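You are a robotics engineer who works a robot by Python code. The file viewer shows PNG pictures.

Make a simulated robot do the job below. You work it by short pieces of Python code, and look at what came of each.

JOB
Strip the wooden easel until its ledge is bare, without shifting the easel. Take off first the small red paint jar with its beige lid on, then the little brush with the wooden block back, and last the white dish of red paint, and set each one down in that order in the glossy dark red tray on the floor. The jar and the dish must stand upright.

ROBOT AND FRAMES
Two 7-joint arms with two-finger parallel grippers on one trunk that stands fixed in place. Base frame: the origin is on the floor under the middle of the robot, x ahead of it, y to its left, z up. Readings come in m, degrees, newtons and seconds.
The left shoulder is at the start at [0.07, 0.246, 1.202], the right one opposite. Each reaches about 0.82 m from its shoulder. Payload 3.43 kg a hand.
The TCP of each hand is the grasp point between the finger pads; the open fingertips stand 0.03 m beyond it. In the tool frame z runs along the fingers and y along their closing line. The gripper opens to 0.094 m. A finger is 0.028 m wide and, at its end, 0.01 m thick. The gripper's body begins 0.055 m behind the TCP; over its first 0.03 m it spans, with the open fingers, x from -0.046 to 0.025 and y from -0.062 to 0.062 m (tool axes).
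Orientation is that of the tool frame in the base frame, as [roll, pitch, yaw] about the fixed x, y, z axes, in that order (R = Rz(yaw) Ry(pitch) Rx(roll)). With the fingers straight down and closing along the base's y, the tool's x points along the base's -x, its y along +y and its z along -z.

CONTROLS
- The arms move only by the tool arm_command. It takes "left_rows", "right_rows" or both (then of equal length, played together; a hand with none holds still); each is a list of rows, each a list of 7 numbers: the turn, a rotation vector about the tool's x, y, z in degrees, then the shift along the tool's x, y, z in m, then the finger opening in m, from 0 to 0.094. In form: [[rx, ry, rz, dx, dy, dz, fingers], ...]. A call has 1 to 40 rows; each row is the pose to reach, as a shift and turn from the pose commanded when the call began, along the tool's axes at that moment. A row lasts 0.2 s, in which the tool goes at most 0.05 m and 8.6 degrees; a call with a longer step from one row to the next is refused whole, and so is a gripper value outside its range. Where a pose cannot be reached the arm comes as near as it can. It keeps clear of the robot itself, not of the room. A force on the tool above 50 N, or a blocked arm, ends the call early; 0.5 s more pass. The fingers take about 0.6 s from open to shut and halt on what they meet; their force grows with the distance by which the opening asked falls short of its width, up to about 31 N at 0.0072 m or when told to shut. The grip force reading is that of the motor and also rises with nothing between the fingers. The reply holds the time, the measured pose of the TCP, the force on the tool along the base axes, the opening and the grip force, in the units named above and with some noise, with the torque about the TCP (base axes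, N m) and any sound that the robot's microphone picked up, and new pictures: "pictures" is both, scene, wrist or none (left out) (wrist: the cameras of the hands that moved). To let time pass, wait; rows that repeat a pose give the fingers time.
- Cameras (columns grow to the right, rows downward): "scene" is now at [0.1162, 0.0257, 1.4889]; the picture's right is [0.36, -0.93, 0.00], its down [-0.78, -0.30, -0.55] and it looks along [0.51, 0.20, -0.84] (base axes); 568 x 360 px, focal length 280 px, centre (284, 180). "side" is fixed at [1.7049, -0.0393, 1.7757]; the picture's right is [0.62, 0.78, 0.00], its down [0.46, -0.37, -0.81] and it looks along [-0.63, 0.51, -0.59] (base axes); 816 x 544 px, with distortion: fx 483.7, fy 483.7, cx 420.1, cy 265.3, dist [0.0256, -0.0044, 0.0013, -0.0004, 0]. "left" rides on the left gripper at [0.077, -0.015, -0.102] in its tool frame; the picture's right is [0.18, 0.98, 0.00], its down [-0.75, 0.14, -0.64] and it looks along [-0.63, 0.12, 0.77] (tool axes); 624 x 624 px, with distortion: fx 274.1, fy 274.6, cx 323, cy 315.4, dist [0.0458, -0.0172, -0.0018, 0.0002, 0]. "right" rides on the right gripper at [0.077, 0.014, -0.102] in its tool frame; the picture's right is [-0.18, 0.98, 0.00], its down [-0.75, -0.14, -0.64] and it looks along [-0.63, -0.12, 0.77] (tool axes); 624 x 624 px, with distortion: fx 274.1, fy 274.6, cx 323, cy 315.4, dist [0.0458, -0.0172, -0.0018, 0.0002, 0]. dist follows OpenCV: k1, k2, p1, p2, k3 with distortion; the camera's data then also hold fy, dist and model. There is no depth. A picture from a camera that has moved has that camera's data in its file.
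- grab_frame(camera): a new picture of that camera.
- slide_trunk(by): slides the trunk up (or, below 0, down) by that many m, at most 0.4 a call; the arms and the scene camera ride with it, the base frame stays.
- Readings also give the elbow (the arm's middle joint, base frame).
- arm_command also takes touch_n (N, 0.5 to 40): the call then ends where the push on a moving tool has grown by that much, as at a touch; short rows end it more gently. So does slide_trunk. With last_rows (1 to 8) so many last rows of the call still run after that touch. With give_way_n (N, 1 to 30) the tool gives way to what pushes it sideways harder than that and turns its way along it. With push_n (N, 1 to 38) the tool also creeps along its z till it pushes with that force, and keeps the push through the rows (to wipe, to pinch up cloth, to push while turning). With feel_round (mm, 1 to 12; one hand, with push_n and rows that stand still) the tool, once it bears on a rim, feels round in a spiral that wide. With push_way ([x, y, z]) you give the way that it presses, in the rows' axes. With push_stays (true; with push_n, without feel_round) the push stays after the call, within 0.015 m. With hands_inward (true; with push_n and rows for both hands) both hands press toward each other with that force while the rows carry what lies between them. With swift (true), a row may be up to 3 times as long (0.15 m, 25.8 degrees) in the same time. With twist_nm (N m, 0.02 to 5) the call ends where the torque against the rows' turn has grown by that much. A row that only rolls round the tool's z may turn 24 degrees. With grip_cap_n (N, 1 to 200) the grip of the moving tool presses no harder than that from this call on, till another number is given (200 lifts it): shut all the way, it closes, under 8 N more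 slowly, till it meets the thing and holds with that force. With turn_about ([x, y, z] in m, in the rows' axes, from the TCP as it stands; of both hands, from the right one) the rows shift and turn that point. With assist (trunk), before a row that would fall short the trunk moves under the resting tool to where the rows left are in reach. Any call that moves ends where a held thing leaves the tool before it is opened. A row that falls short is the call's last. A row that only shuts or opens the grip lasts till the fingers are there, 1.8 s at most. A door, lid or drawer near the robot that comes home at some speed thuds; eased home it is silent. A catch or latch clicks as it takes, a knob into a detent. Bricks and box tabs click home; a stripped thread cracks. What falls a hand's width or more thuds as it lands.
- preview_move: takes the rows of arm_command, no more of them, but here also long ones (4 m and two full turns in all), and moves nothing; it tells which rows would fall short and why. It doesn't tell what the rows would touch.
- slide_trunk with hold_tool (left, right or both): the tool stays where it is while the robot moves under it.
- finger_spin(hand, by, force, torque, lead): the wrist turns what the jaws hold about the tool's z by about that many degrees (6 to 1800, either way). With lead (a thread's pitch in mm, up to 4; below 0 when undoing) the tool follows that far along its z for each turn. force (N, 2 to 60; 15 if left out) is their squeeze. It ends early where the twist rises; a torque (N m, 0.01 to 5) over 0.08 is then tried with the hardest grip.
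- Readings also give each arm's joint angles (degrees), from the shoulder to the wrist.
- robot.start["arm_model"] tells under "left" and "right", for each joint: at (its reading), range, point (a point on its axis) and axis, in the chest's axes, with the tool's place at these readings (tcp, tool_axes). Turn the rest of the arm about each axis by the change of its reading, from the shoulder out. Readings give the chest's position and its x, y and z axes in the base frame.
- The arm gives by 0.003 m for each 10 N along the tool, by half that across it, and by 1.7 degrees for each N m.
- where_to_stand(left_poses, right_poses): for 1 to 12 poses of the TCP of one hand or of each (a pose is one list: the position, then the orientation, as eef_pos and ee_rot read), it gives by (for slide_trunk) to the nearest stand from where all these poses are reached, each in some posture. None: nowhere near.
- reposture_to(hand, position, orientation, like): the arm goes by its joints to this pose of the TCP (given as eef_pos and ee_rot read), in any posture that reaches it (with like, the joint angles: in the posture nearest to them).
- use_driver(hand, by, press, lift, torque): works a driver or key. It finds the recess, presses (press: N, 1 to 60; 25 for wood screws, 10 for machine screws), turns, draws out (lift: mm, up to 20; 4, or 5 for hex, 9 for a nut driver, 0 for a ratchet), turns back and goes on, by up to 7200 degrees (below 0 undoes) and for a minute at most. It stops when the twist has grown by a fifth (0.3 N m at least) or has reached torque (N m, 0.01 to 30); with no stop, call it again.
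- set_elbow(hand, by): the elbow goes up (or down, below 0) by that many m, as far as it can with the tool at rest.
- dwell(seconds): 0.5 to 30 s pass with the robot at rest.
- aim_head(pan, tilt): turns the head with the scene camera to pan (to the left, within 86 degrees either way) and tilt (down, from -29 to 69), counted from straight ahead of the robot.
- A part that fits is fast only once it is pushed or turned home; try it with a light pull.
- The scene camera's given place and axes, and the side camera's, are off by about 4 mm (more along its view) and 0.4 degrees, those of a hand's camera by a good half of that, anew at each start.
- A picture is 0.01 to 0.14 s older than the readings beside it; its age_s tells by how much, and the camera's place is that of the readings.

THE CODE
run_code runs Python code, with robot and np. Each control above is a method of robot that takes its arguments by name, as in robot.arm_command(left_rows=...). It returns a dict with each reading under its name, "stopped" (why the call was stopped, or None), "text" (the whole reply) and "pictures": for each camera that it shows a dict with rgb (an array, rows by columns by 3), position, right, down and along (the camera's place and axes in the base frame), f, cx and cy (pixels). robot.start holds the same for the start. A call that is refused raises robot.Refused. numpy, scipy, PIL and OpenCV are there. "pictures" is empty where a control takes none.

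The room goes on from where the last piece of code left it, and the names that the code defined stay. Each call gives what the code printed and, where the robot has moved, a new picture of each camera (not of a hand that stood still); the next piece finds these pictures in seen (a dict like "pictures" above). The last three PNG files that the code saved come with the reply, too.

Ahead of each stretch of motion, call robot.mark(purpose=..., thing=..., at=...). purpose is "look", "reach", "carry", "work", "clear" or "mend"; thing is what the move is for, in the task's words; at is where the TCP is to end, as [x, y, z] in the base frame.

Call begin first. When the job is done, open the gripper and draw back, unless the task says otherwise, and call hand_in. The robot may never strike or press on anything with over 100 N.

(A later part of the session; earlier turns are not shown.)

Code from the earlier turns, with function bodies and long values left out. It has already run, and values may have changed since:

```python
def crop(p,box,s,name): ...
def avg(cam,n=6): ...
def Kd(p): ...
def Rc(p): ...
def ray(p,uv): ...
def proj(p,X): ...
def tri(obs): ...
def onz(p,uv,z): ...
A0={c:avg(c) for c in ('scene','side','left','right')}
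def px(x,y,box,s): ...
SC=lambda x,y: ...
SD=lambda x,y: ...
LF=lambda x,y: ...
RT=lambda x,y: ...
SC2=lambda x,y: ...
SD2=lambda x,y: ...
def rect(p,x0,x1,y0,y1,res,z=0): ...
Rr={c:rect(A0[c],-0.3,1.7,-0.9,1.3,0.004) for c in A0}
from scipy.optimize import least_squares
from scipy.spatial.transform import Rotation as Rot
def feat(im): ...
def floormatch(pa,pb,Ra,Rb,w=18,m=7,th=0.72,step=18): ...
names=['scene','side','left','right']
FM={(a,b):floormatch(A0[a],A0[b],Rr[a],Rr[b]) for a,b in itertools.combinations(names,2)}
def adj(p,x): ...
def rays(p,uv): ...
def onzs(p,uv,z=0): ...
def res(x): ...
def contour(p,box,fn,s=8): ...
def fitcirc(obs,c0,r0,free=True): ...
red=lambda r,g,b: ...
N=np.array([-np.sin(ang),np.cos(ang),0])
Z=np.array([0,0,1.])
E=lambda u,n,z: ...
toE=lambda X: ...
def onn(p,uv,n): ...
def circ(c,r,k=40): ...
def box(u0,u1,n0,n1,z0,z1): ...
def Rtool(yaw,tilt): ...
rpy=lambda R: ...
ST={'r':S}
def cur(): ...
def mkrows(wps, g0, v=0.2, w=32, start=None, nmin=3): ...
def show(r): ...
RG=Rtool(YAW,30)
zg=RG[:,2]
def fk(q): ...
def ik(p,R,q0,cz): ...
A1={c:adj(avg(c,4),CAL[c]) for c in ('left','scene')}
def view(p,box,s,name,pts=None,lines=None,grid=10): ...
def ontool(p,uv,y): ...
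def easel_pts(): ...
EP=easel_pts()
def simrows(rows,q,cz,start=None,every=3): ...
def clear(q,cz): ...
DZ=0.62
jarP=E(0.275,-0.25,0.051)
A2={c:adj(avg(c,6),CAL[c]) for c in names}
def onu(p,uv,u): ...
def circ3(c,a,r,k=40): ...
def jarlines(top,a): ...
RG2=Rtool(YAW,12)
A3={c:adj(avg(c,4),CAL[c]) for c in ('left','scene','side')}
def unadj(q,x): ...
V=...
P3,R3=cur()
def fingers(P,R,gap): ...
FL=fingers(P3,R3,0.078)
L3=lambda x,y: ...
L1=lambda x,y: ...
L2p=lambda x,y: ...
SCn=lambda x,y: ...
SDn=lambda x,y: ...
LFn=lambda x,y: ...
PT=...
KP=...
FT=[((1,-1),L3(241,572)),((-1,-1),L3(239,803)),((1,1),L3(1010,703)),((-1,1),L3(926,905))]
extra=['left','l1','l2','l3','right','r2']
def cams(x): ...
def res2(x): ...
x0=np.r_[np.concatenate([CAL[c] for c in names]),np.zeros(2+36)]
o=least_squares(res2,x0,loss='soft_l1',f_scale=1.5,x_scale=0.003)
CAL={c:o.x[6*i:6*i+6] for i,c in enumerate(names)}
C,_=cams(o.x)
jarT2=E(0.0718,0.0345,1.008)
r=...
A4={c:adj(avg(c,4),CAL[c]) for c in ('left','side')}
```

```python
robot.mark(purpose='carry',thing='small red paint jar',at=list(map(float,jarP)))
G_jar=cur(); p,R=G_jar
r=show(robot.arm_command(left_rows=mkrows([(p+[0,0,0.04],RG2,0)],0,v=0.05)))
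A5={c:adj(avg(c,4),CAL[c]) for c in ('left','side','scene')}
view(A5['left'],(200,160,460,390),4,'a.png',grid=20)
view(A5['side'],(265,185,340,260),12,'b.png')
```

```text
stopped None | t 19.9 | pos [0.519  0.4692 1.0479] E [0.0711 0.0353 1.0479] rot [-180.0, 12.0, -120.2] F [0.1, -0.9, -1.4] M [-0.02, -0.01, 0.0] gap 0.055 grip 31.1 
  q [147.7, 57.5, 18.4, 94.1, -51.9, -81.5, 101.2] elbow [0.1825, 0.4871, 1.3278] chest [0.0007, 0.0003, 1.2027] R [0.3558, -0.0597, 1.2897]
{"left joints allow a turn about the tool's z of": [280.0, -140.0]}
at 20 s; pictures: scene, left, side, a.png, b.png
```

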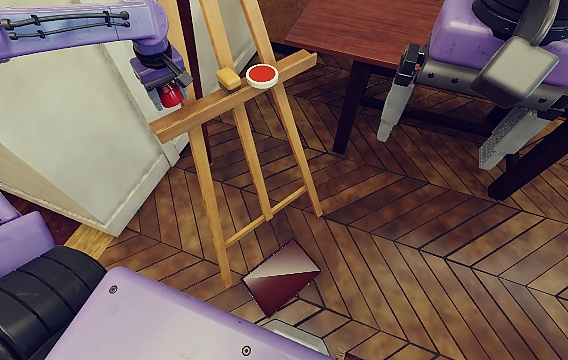

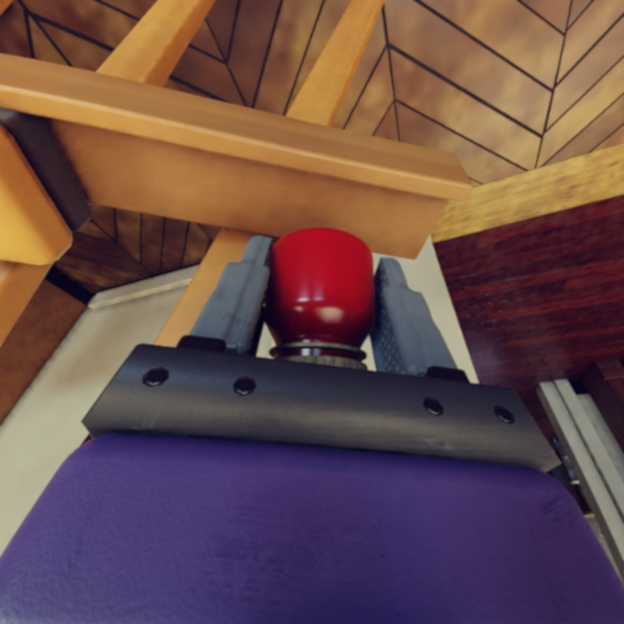

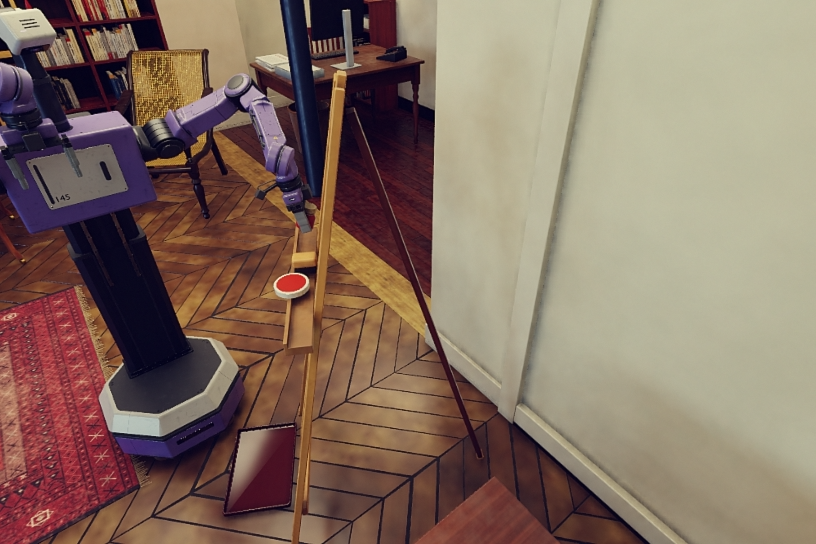

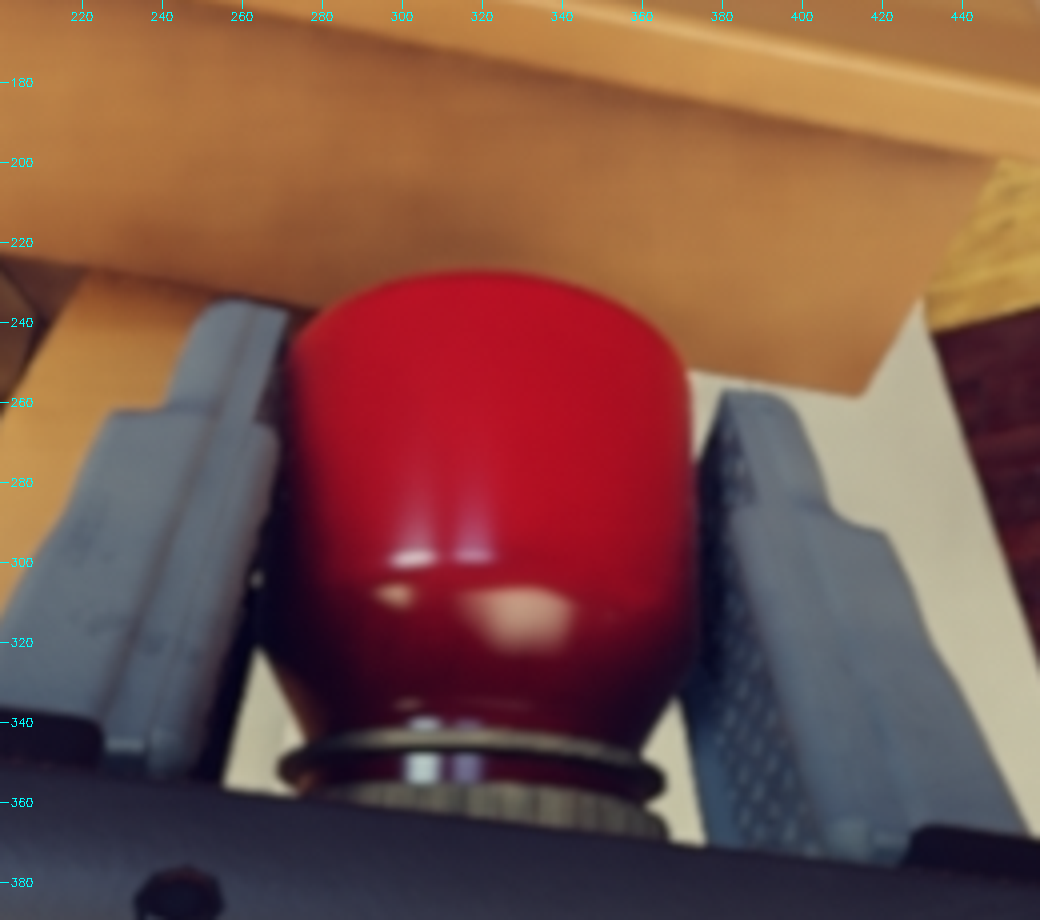

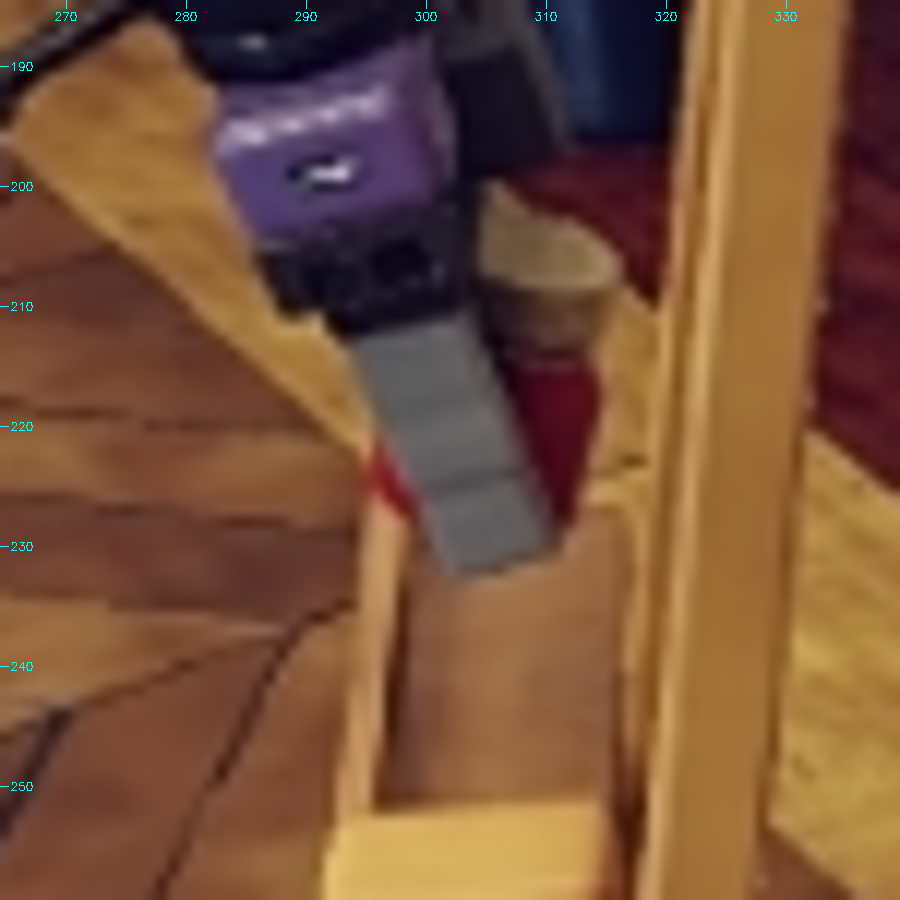

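```python
RP=Rtool(10,31); jarP=E(0.275,-0.25,0.038)
wps=[(E(0.078,-0.05,1.056),Rtool(54,20),0),(E(0.15,-0.18,0.97),Rtool(32,31),0),(jarP+[0,0,DZ+0.08],RP,0)]
rows=mkrows(wps,0,v=0.14,w=22); pv=robot.preview_move(left_rows=rows)['text']; print(len(rows),pv)
if pv.startswith('every'):
    r=show(robot.arm_command(left_rows=rows))
    q=np.array(r['left_joint angles'])
    for cz in (1.2,1.1,1.0,0.9,0.8,0.7,0.58): print(cz,clear(q,cz))
```

```text
21 every row is in reach
stopped None | t 24.6 | pos [0.5503 0.1192 0.7374] E [ 0.2742 -0.2514  0.7374] rot [179.8, 30.8, -170.0] F [0.2, 0.8, -1.2] M [0.01, -0.01, 0.01] gap 0.055 grip 30.1 
  q [89.2, 8.4, 34.1, 82.4, -118.9, -47.1, 133.0] elbow [0.3564, 0.2724, 1.1747] chest [0.0008, 0.0002, 1.2026] R [0.3558, -0.0599, 1.2897]
{"left joints allow a turn about the tool's z of": [340.0, -100.0]}
1.2 ('easel 0.268 righthand 0.192', array([0.36, 0.27, 1.17]))
1.1 ('easel 0.234 righthand 0.192', array([0.36, 0.27, 1.07]))
1.0 ('easel 0.216 righthand 0.192', array([0.36, 0.27, 0.97]))
0.9 ('easel 0.229 righthand 0.192', array([0.36, 0.27, 0.87]))
0.8 ('easel 0.246 righthand 0.192', array([0.36, 0.27, 0.77]))
0.7 ('easel 0.222 righthand 0.192', array([0.36, 0.27, 0.67]))
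0.58 ('easel 0.196 righthand 0.192', array([0.36, 0.27, 0.55]))
at 25 s; pictures: scene, left, side
```

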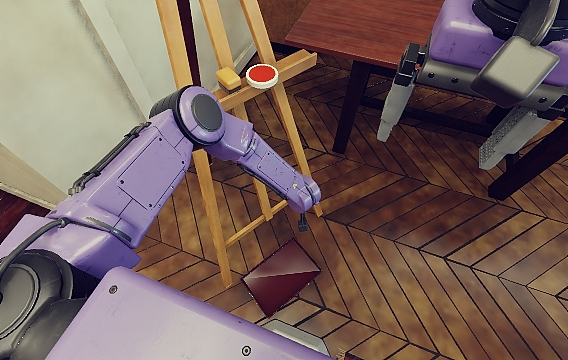

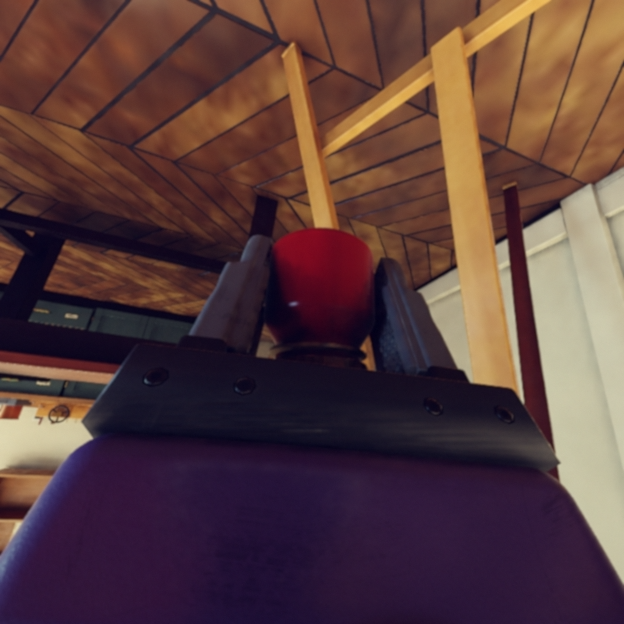

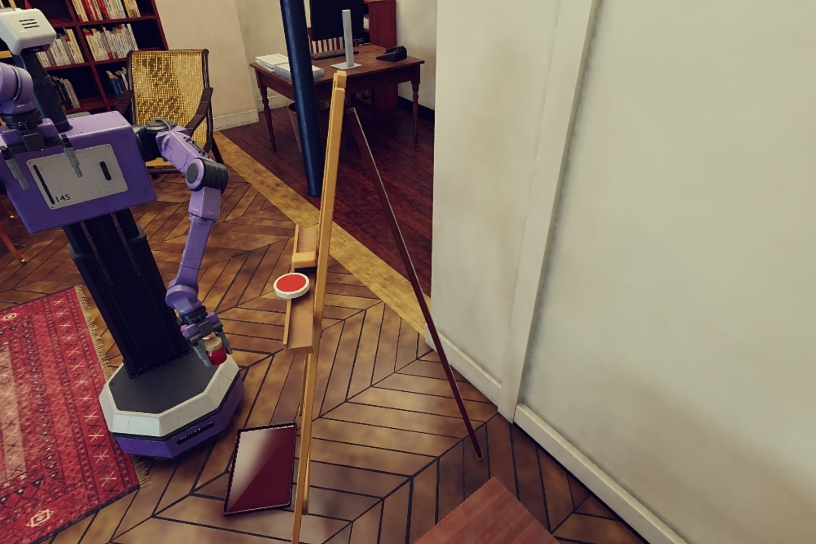

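```python
def injar(th=19):
    p0,R0=G_jar; p,R=cur(); t=np.radians(th)
    return p+R@R0.T@(E(0.0712,0.052,1.0456)-p0), R@R0.T@(Z*np.cos(t)+N*np.sin(t))
s6=adj(avg('side',6),CAL['side']); view(s6,(190,320,245,375),18,'a.png',lines=jarlines(*injar()))
r=show(robot.slide_trunk(by=-0.33))
if r['stopped'] is None: r=show(robot.slide_trunk(by=-0.33))
A6={c:adj(avg(c,4),CAL[c]) for c in ('left','side','scene')}
print(injar())
LT=box(0.007,0.357,-0.369,-0.138,0.0,0.017)
view(A6['side'],(205,425,325,535),9,'b.png',lines=jarlines(*injar())+LT)
view(A6['left'],(200,160,460,390),4,'c.png',grid=20,lines=jarlines(*injar()))
```

```text
stopped None | t 29.4 | pos [0.5516 0.1179 0.4091] E [ 0.276  -0.2519  0.4091] rot [179.8, 30.8, -169.9] F [-0.7, 1.0, -2.6] M [-0.01, 0.04, -0.03] gap 0.055 grip 30.7 
  q [88.9, 8.7, 34.6, 82.3, -118.9, -47.5, 132.7] elbow [0.3601, 0.2717, 0.8453] chest [0.0002, 0.0001, 0.8731] R [0.3558, -0.0595, 0.9609]
stopped None | t 34.1 | pos [0.5513 0.1185 0.0787] E [ 0.2754 -0.2515  0.0787] rot [179.8, 30.8, -169.9] F [0.3, 0.3, -1.2] M [0.01, 0.04, 0.0] gap 0.055 grip 30.7 
  q [88.9, 8.8, 34.7, 82.2, -118.9, -47.5, 132.5] elbow [0.3591, 0.2747, 0.5134] chest [0.0003, -0.0009, 0.5436] R [0.3556, -0.0599, 0.63]
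(array([0.5577, 0.1191, 0.1194]), array([ 0.004 , -0.0023,  1.    ]))
at 34 s; pictures: scene, right, left, side, a.png, b.png, c.png
```

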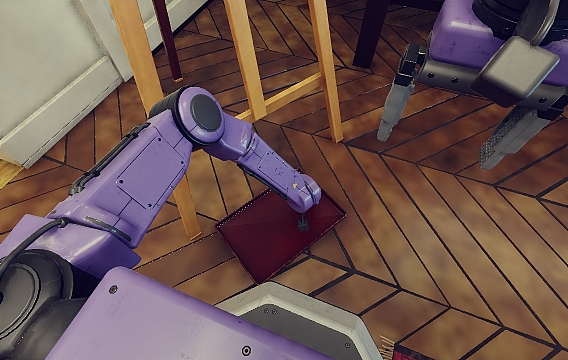

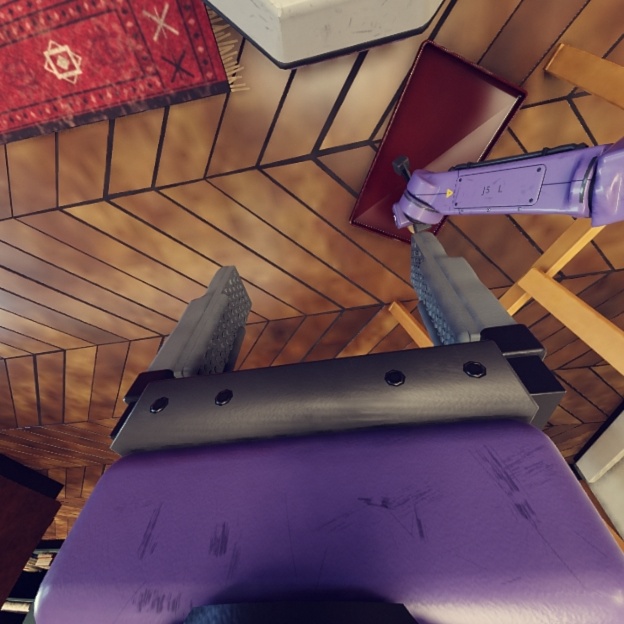

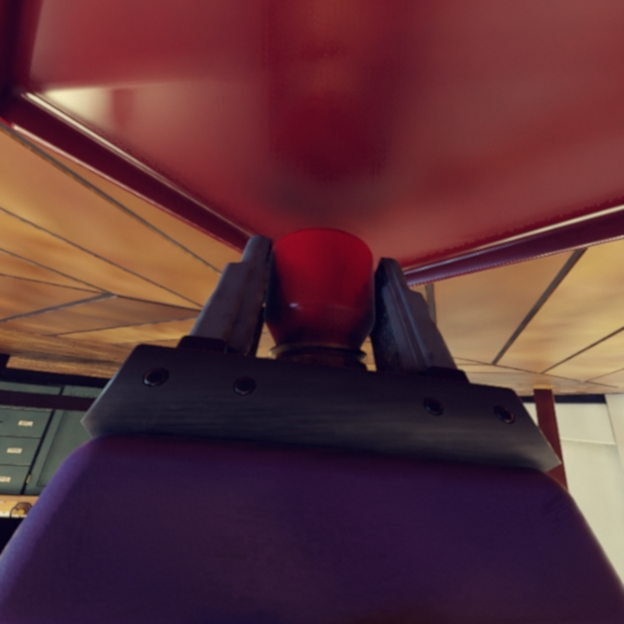

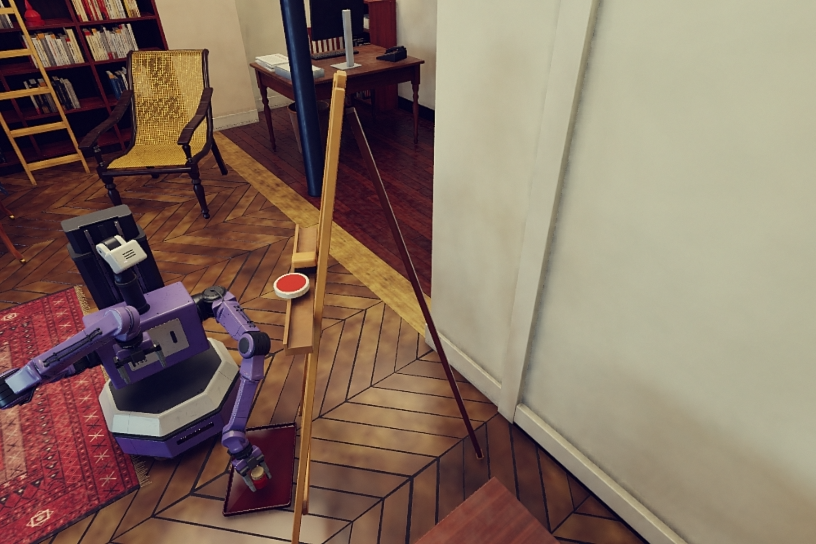

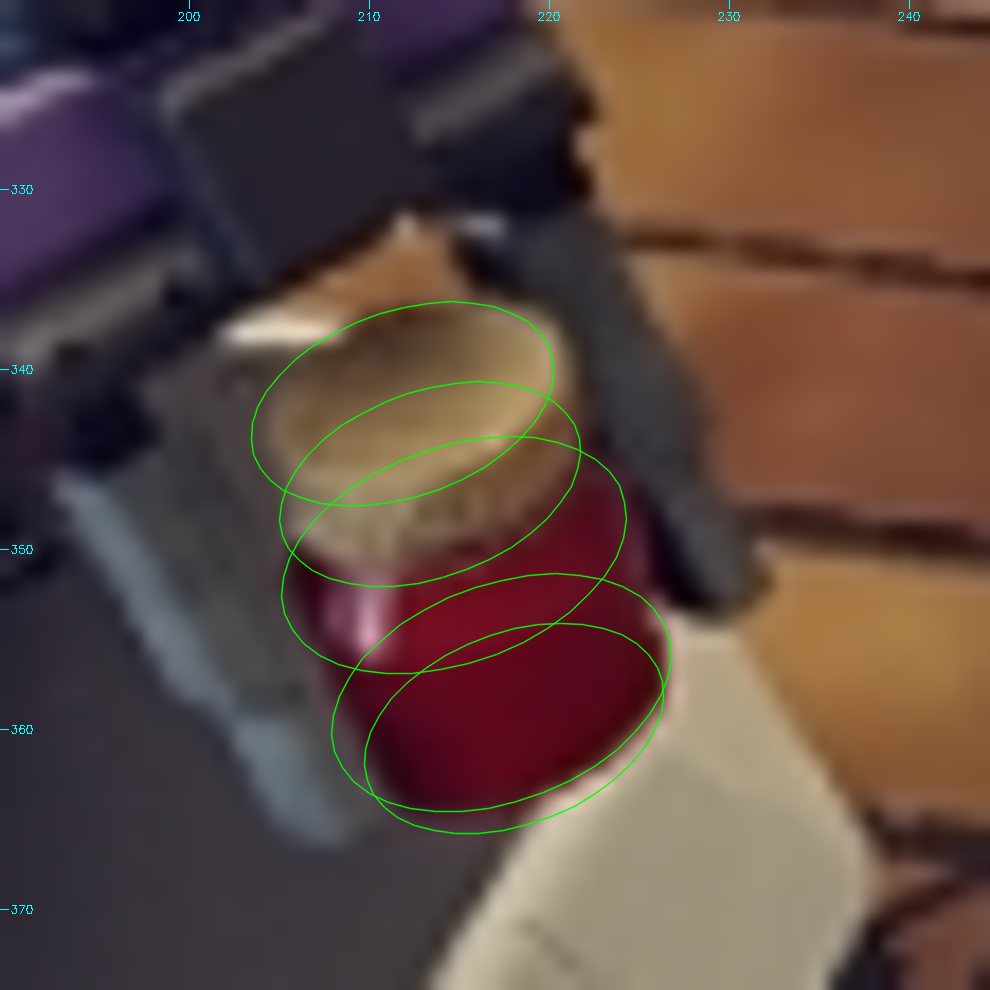

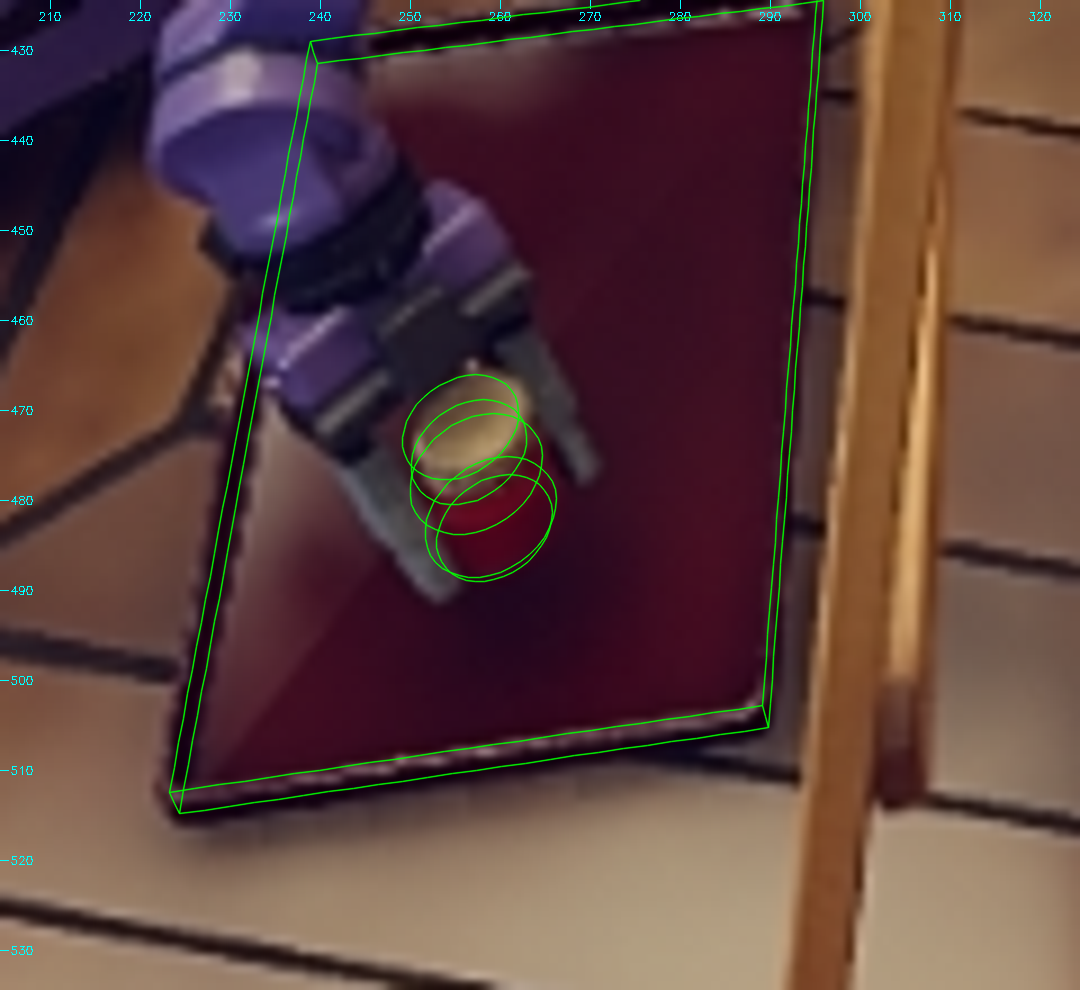

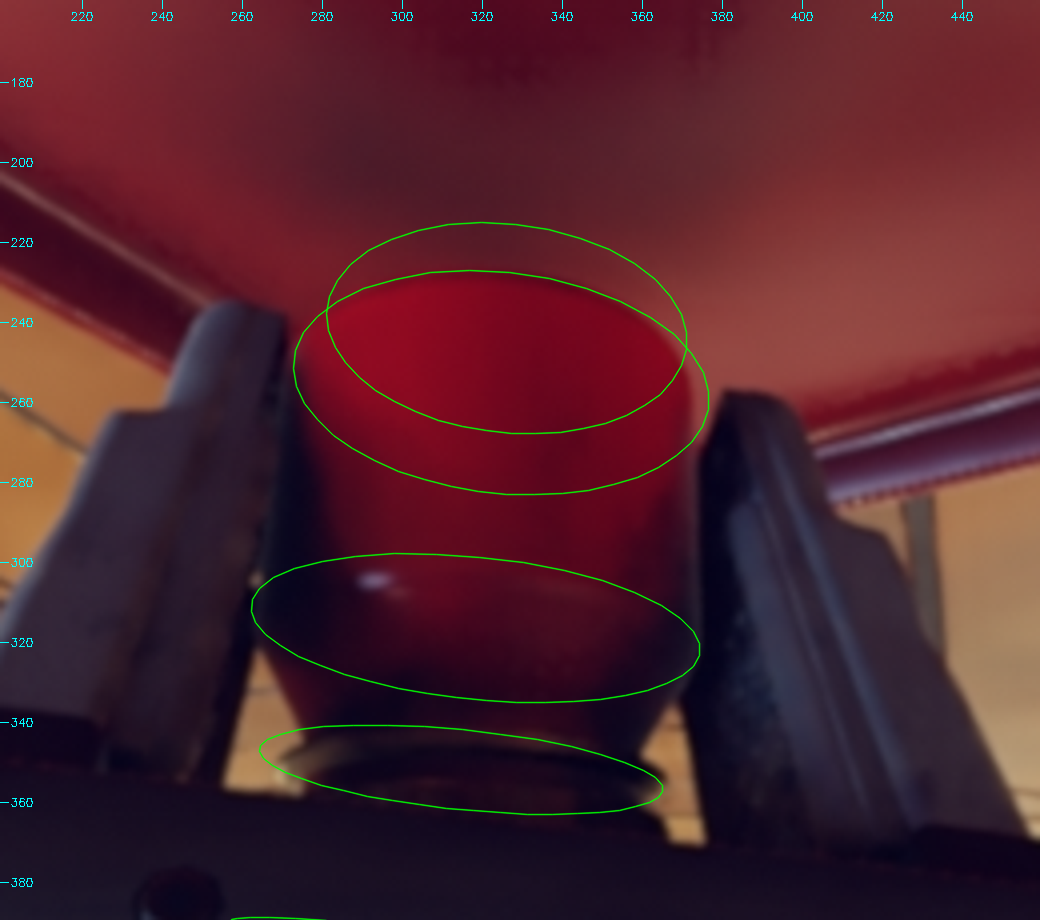

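```python
def downrows(fast,slow,g=0,step=0.002):
    p,R=cur(); ds=list(np.arange(0.005,fast+1e-6,0.005)); d0=ds[-1] if ds else 0; ds+=list(d0+np.arange(step,slow+1e-6,step))
    return [[0,0,0]+[float(x) for x in R.T@np.array([0,0,-d])]+[g] for d in ds]
r=show(robot.arm_command(left_rows=downrows(0.03,0.022),touch_n=3))
A7={c:adj(avg(c,4),CAL[c]) for c in ('left',)}
view(A7['left'],(200,160,460,390),4,'c.png',grid=20)
```

```text
stopped stopped in row 14 (left hand): the force on the tool changed by as much as was asked; the commanded pose now lies on the row's line, as far along as the tool got | t 37.4 | pos [0.5509 0.1185 0.0377] E [ 0.275  -0.2517  0.0377] rot [179.9, 30.8, -169.9] F [-0.1, 0.4, 0.7] M [-0.04, 0.01, -0.01] gap 0.055 grip 31.3 
  q [82.0, 6.1, 33.7, 73.8, -121.7, -44.6, 132.7] elbow [0.3541, 0.2609, 0.4798] chest [0.0001, -0.0009, 0.5435] R [0.3556, -0.06, 0.6295]
{"left joints allow a turn about the tool's z of": [330.0, -100.0], 'stopped in row 14 (left hand)': "the force on the tool changed by as much as was asked; the commanded pose now lies on the row's line, as far along as the tool got"}
at 37 s; pictures: scene, left, side, c.png
```

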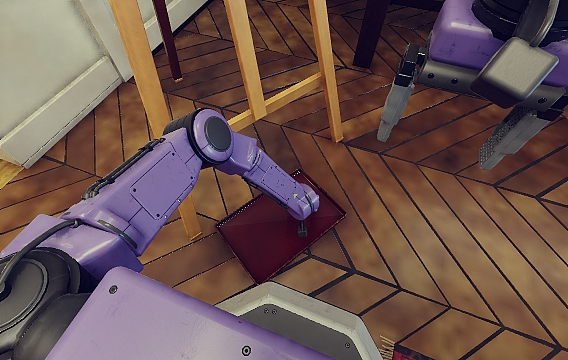

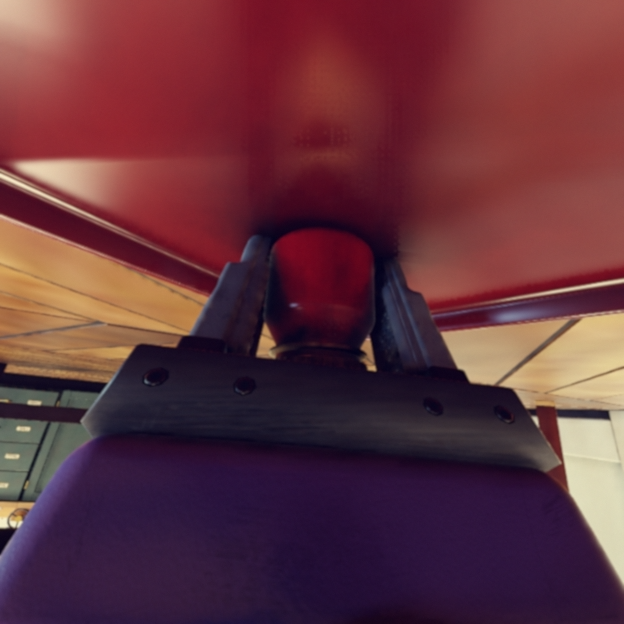

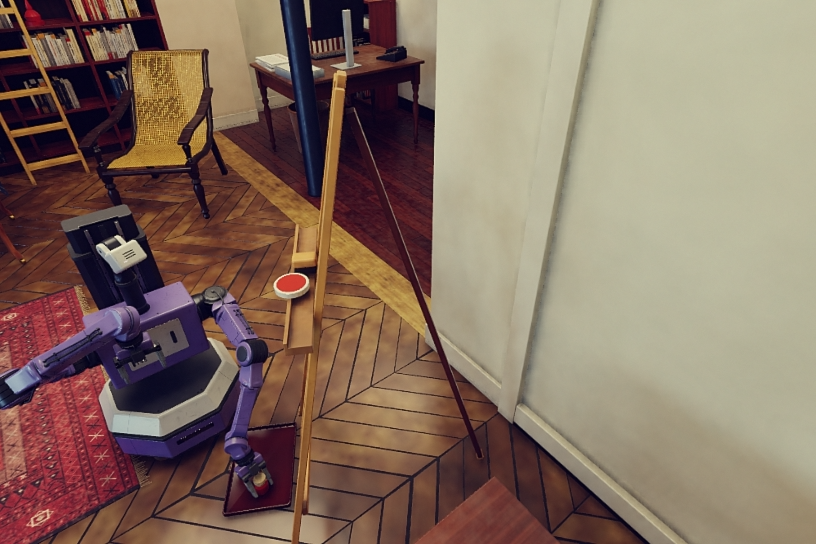

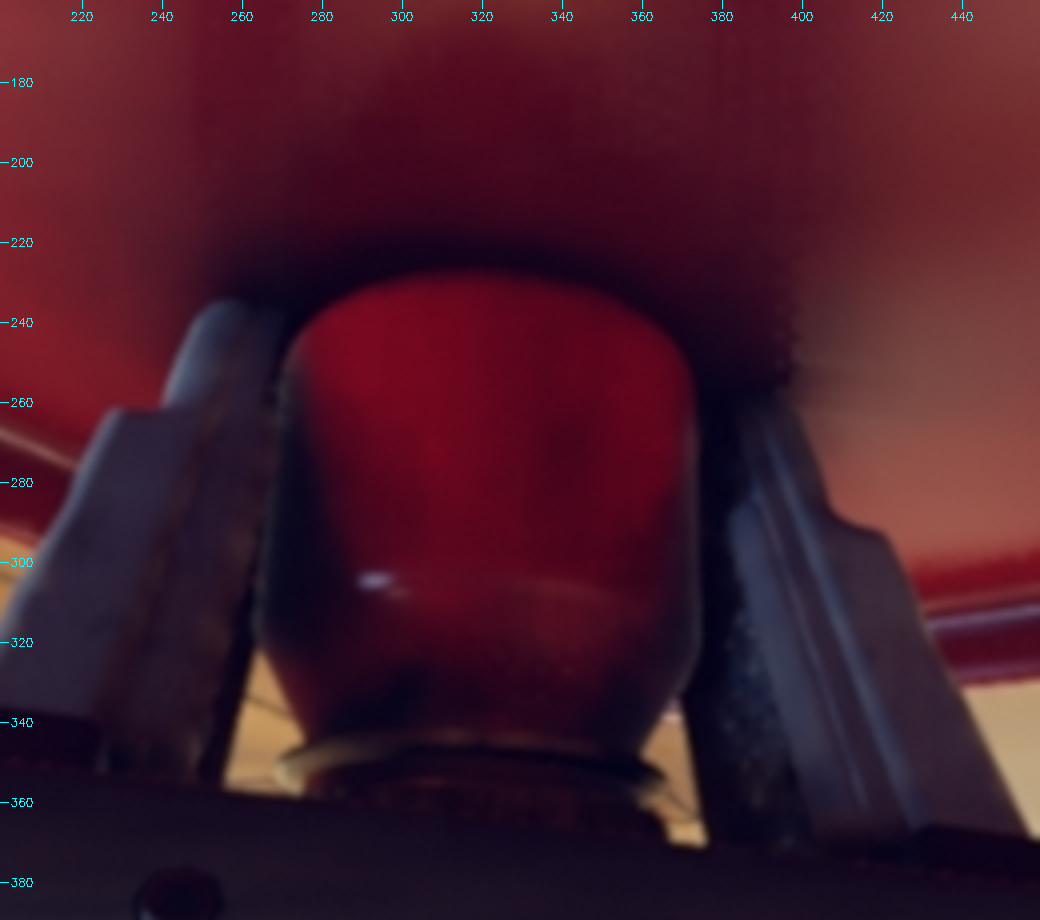

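```python
p,R=cur(); zt=R[:,2]
stage=E(0.2335,-0.20,0.50)
robot.mark(purpose='clear',thing='small red paint jar',at=list(map(float,stage)))
up=[float(x) for x in R.T@np.array([0,0,0.0005])]
rows=[[0,0,0]+up+[g] for g in (0.054,0.060,0.070,0.078)]
r=show(robot.arm_command(left_rows=rows))
rows=mkrows([(p-0.085*zt,RP,0.078),(E(0.235,-0.26,0.25),Rtool(25,31),0.07),(stage,Rtool(55,30),0.062)],0.078,v=0.17,w=25)
pv=robot.preview_move(left_rows=rows)['text']; print(len(rows),pv)
q=simrows(rows,np.array(ST['r']['left_joint angles']),0.5435,every=4)
for cz in (0.7,0.8,0.9,1.0,1.1): print(cz,clear(q,cz))
```

```text
stopped None | t 38.6 | pos [0.551  0.1193 0.0392] E [ 0.2747 -0.251   0.0392] rot [179.9, 30.8, -169.9] F [0.3, -0.3, 0.1] M [0.0, 0.01, -0.01] gap 0.0787 grip 0.1 
  q [82.1, 6.2, 33.7, 74.0, -121.7, -44.6, 132.7] elbow [0.3501, 0.2599, 0.4807] chest [0.0002, -0.0009, 0.5435] R [0.3556, -0.0599, 0.6296]
{'left_mean force': [0.13, 0.22, -0.23], 'right_mean force': [-0.2, 0.03, 0.21], "left joints allow a turn about the tool's z of": [330.0, -100.0]}
17 every row is in reach
0 [ 0.271 -0.255  0.045] [  83.    7.   34.   77. -122.  -46.  134.] 0.0 ('easel 0.191 righthand 0.200', array([0.35, 0.26, 0.49]))
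4 [ 0.241 -0.277  0.152] [ 101.   13.   36.  102. -114.  -58.  141.] 0.0 ('easel 0.186 righthand 0.171', array([0.35, 0.29, 0.58]))
8 [ 0.234 -0.254  0.282] [120.  18.  41. 111. -87. -69. 142.] 0.0 ('easel 0.215 righthand 0.112', array([0.32, 0.32, 0.67]))
12 [ 0.232 -0.226  0.409] [135.  22.  44. 108. -61. -83. 139.] 0.0 ('easel 0.247 righthand 0.079', array([0.28, 0.34, 0.73]))
16 [ 0.234 -0.2    0.5  ] [143.  21.  45.  98. -43. -95. 139.] 0.0 ('easel 0.263 righthand 0.096', array([0.25, 0.33, 0.75]))
0.7 ('easel 0.236 righthand 0.096', array([0.25, 0.33, 0.91]))
0.8 ('easel 0.233 righthand 0.096', array([0.25, 0.33, 1.01]))
0.9 ('easel 0.258 righthand 0.096', array([0.25, 0.33, 1.11]))
1.0 ('easel 0.301 righthand 0.096', array([0.25, 0.33, 1.21]))
1.1 ('easel 0.353 righthand 0.096', array([0.25, 0.33, 1.31]))
at 39 s; pictures: scene, left, side
```

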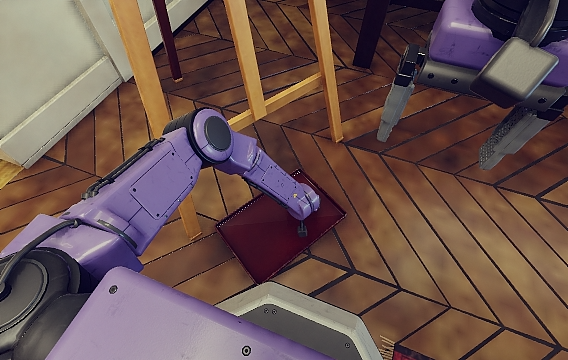

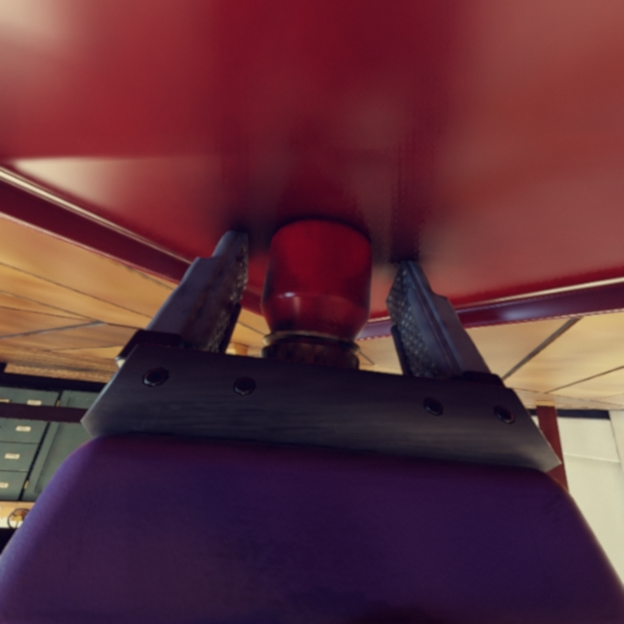

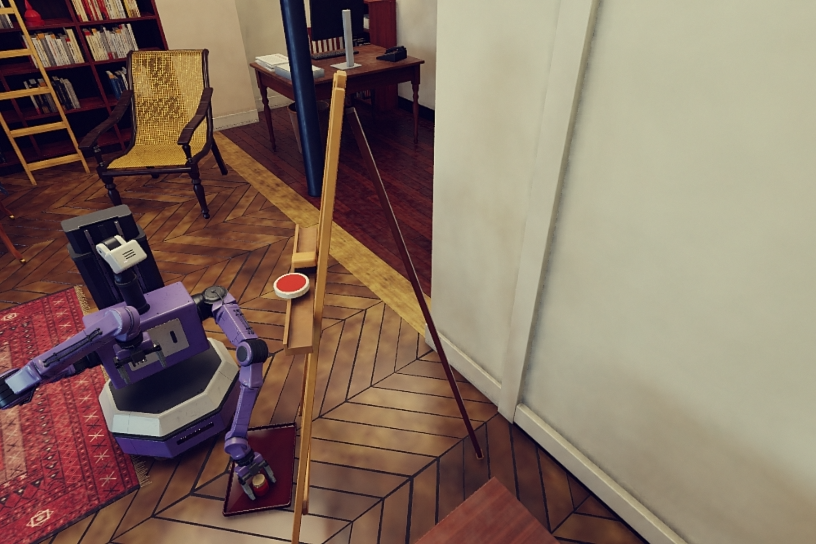

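```python
def clear(q,cz):
    t,R,pts=fk(q); pts=pts+[0,0,cz]; arm=np.vstack([np.linspace(pts[1],pts[3],15),np.linspace(pts[3],pts[5],15)])
    rh=np.array([[0.356,-0.06+y,cz+z] for y in(0,0.06) for z in np.linspace(0.06,0.28,8)])
    return 'easel %.3f righthand %.3f'%(np.linalg.norm(arm[:,None]-EP[None],axis=2).min(),np.linalg.norm(arm[:,None]-rh[None],axis=2).min()),pts[3].round(2)
p,R=cur(); t=p-0.10*R[:,2]
robot.mark(purpose='clear',thing='small red paint jar',at=list(map(float,t)))
r=show(robot.arm_command(left_rows=mkrows([(t,RP,0.078)],0.078,v=0.14)))
brT=E(0.2335,0.036,1.003)-0.012*zg
robot.mark(purpose='reach',thing='little brush with the wooden block back',at=list(map(float,brT)))
for by in (0.28,0.28):
    if r['stopped'] is None: r=show(robot.slide_trunk(by=by))
rows=mkrows([(E(0.2335,-0.19,0.99),Rtool(45,30),0.07),(E(0.2335,-0.09,1.07),Rtool(57,30),0.064),(brT-0.07*zg,RG,0.062)],0.078,v=0.18,w=25)
pv=robot.preview_move(left_rows=rows)['text']; print(len(rows),pv)
if r['stopped'] is None and pv.startswith('every'):
    r=show(robot.arm_command(left_rows=rows))
A8={c:adj(avg(c,5),CAL[c]) for c in ('left','side','scene')}
dish=E(0.3247,0.0077,0); LD=[circ(dish+[0,0,1.0005],0.0435),circ(dish+[0,0,0.984],0.0435)]
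LE=box(0.001,0.526,-0.001,0.008,0.9455,0.9835)+box(0.001,0.526,0.008,0.062,0.9455,0.968)
LB=box(0.234-0.02,0.234+0.02,0.037-0.03,0.037+0.03,0.995,1.018)
view(A8['left'],(0,60,420,340),3,'a.png',lines=LD+LB,grid=20)
```

```text
stopped None | t 40.3 | pos [0.4999 0.1104 0.1241] E [ 0.235  -0.2844  0.1241] rot [-179.9, 31.0, -169.9] F [0.6, 0.6, -0.1] M [-0.02, 0.01, 0.0] gap 0.0787 grip 0.0 
  q [97.5, 11.5, 35.2, 99.9, -119.1, -56.5, 142.9] elbow [0.3585, 0.2888, 0.5565] chest [0.0002, -0.0009, 0.5435] R [0.3556, -0.0599, 0.6295]
{"left joints allow a turn about the tool's z of": [130.0, -90.0]}
stopped None | t 44.3 | pos [0.5014 0.1099 0.4034] E [ 0.2366 -0.284   0.4034] rot [-179.9, 31.0, -169.9] F [0.2, -1.6, -0.2] M [-0.03, -0.01, 0.02] gap 0.0787 grip 0.1 
  q [97.0, 11.9, 35.7, 99.7, -119.1, -56.9, 142.5] elbow [0.3582, 0.288, 0.837] chest [-0.0005, 0.0001, 0.8233] R [0.3562, -0.059, 0.9091]
stopped None | t 48.5 | pos [0.4998 0.1095 0.6834] E [ 0.2354 -0.2852  0.6834] rot [-179.9, 31.0, -170.0] F [-0.3, 0.1, 0.7] M [-0.02, 0.0, 0.01] gap 0.0787 grip 0.1 
  q [97.1, 12.0, 35.7, 99.8, -119.1, -57.0, 142.5] elbow [0.3568, 0.2908, 1.1185] chest [0.0003, 0.0006, 1.1024] R [0.3564, -0.0588, 1.1891]
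17 every row is in reach
stopped None | t 52.4 | pos [0.6401 0.3528 1.0743] E [ 0.2343 -0.0043  1.0743] rot [179.9, 29.8, -120.5] F [0.4, -0.5, -0.5] M [0.01, 0.0, 0.0] gap 0.0618 grip 0.1 
  q [133.2, 30.3, 40.1, 71.9, -49.1, -94.9, 115.2] elbow [0.2743, 0.3781, 1.2647] chest [0.0002, 0.0006, 1.1028] R [0.3564, -0.0588, 1.1896]
{"left joints allow a turn about the tool's z of": [300.0, -100.0]}
at 52 s; pictures: scene, right, left, side, a.png
```

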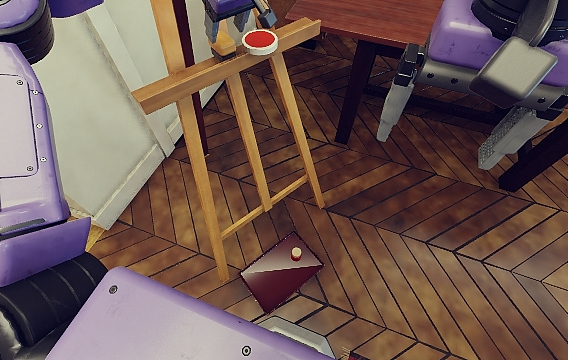

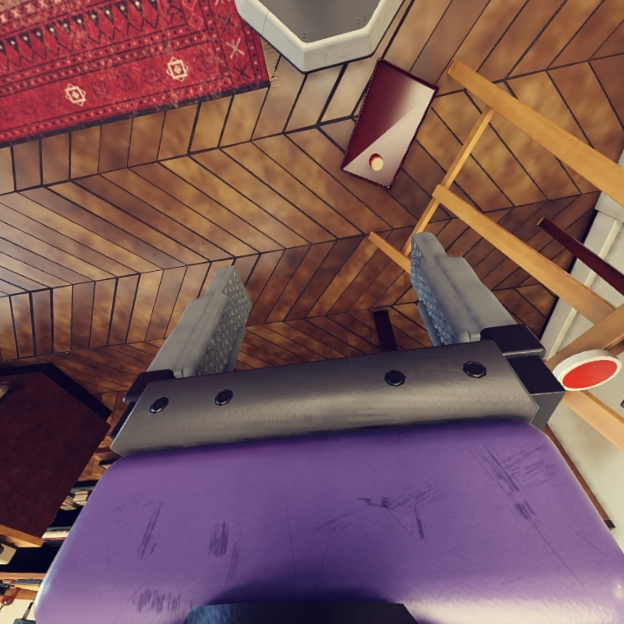

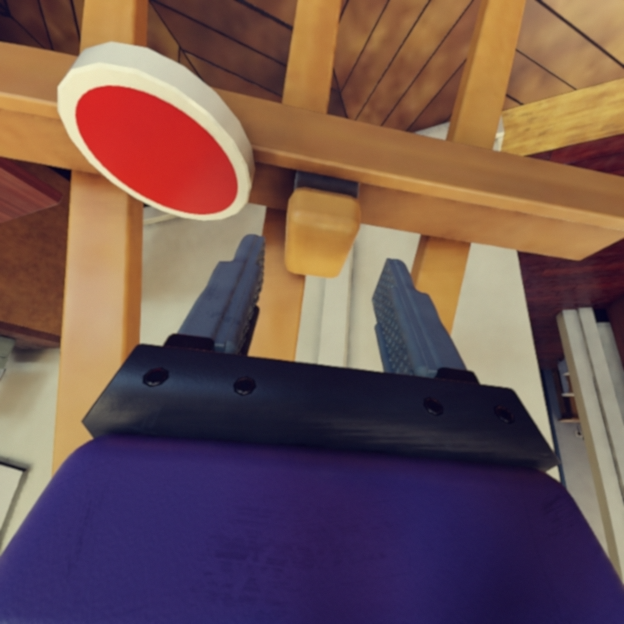

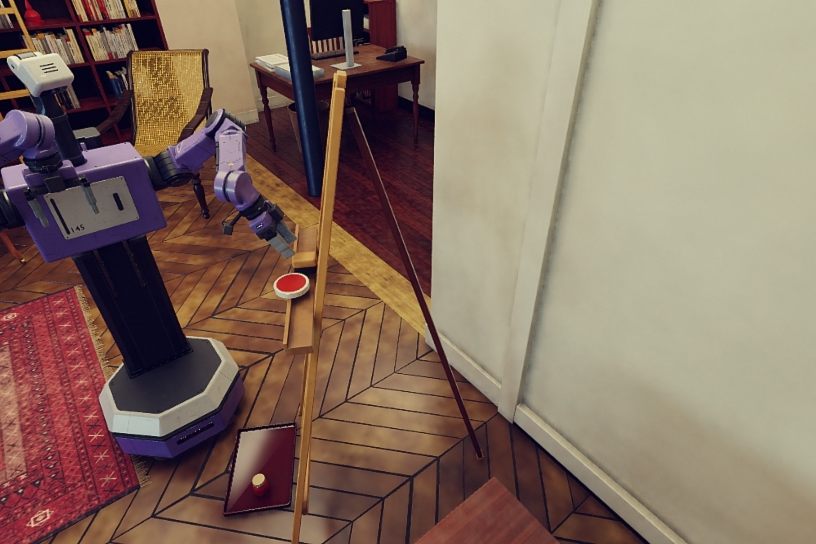

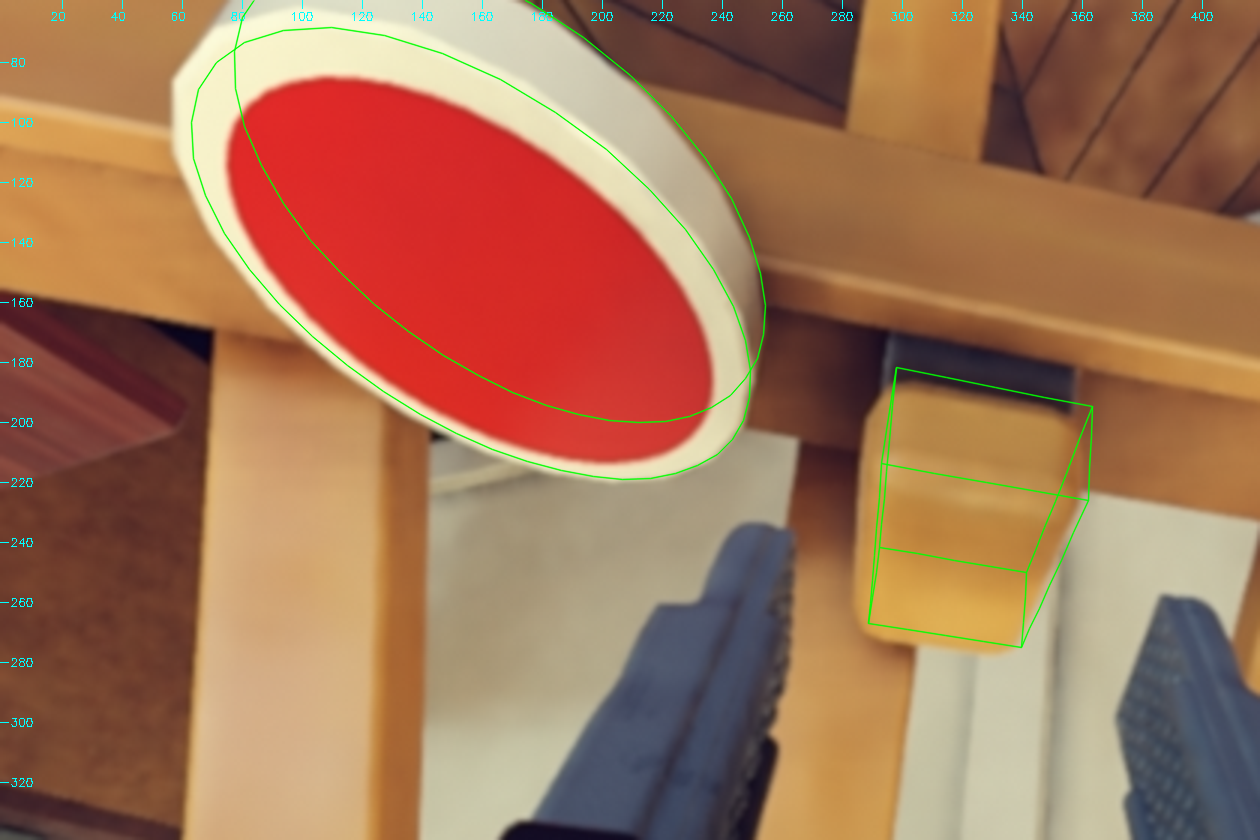

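```python
brT=E(0.2355,0.037,1.005)-0.011*zg
r=show(robot.arm_command(left_rows=mkrows([(brT,RG,0.058)],0.062,v=0.08)))
if r['stopped'] is None and np.linalg.norm(r['left_wrist_force'])<3:
    A9=adj(avg('left',4),CAL['left'])
    r=show(robot.arm_command(left_rows=[[0,0,0,0,0,0,g] for g in (0.050,0.044,0.036,0,0)]))
    G_br=cur()
    if r['left_finger_gap']>0.035 and np.linalg.norm(r['left_wrist_force'])<4:
        brP=E(0.18,-0.25,0.052)
        robot.mark(purpose='carry',thing='little brush with the wooden block back',at=list(map(float,brP)))
        r=show(robot.arm_command(left_rows=mkrows([(G_br[0]+[0,0,0.045],RG,0)],0,v=0.05)))
```

```text
stopped None | t 54.2 | pos [0.6586 0.3831 1.0156] E [0.235  0.0312 1.0156] rot [-179.9, 30.1, -120.2] F [0.2, 0.1, -0.9] M [0.02, 0.03, 0.01] gap 0.0585 grip 0.0 
  q [126.3, 31.9, 38.8, 69.0, -55.9, -86.5, 111.6] elbow [0.29, 0.3834, 1.2335] chest [0.0003, 0.0006, 1.1021] R [0.3565, -0.0587, 1.1896]
{"left joints allow a turn about the tool's z of": [290.0, -110.0]}
stopped None | t 55.5 | pos [0.6591 0.3832 1.0155] E [0.2354 0.0315 1.0155] rot [-179.9, 30.2, -119.7] F [0.0, -0.9, 1.7] M [-0.02, -0.03, 0.02] gap 0.0477 grip 30.9 
  q [126.2, 31.6, 38.6, 68.6, -55.6, -86.6, 111.9] elbow [0.2877, 0.3806, 1.2327] chest [0.0002, 0.0005, 1.1021] R [0.3563, -0.0589, 1.1896]
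{'left_mean force': [0.01, -0.19, 0.35], 'right_mean force': [0.23, 0.08, -0.06], "left joints allow a turn about the tool's z of": [290.0, -110.0]}
stopped None | t 57.7 | pos [0.6592 0.383  1.0603] E [0.2356 0.0314 1.0603] rot [-179.8, 30.1, -120.2] F [-1.0, -0.6, -0.7] M [0.04, 0.0, 0.04] gap 0.0477 grip 30.8 
  q [129.6, 30.2, 38.8, 65.6, -50.8, -91.1, 109.3] elbow [0.2859, 0.3746, 1.2531] chest [0.0002, 0.0006, 1.1021] R [0.3564, -0.0588, 1.1896]
{"left joints allow a turn about the tool's z of": [290.0, -110.0]}
at 58 s; pictures: scene, left, side
```

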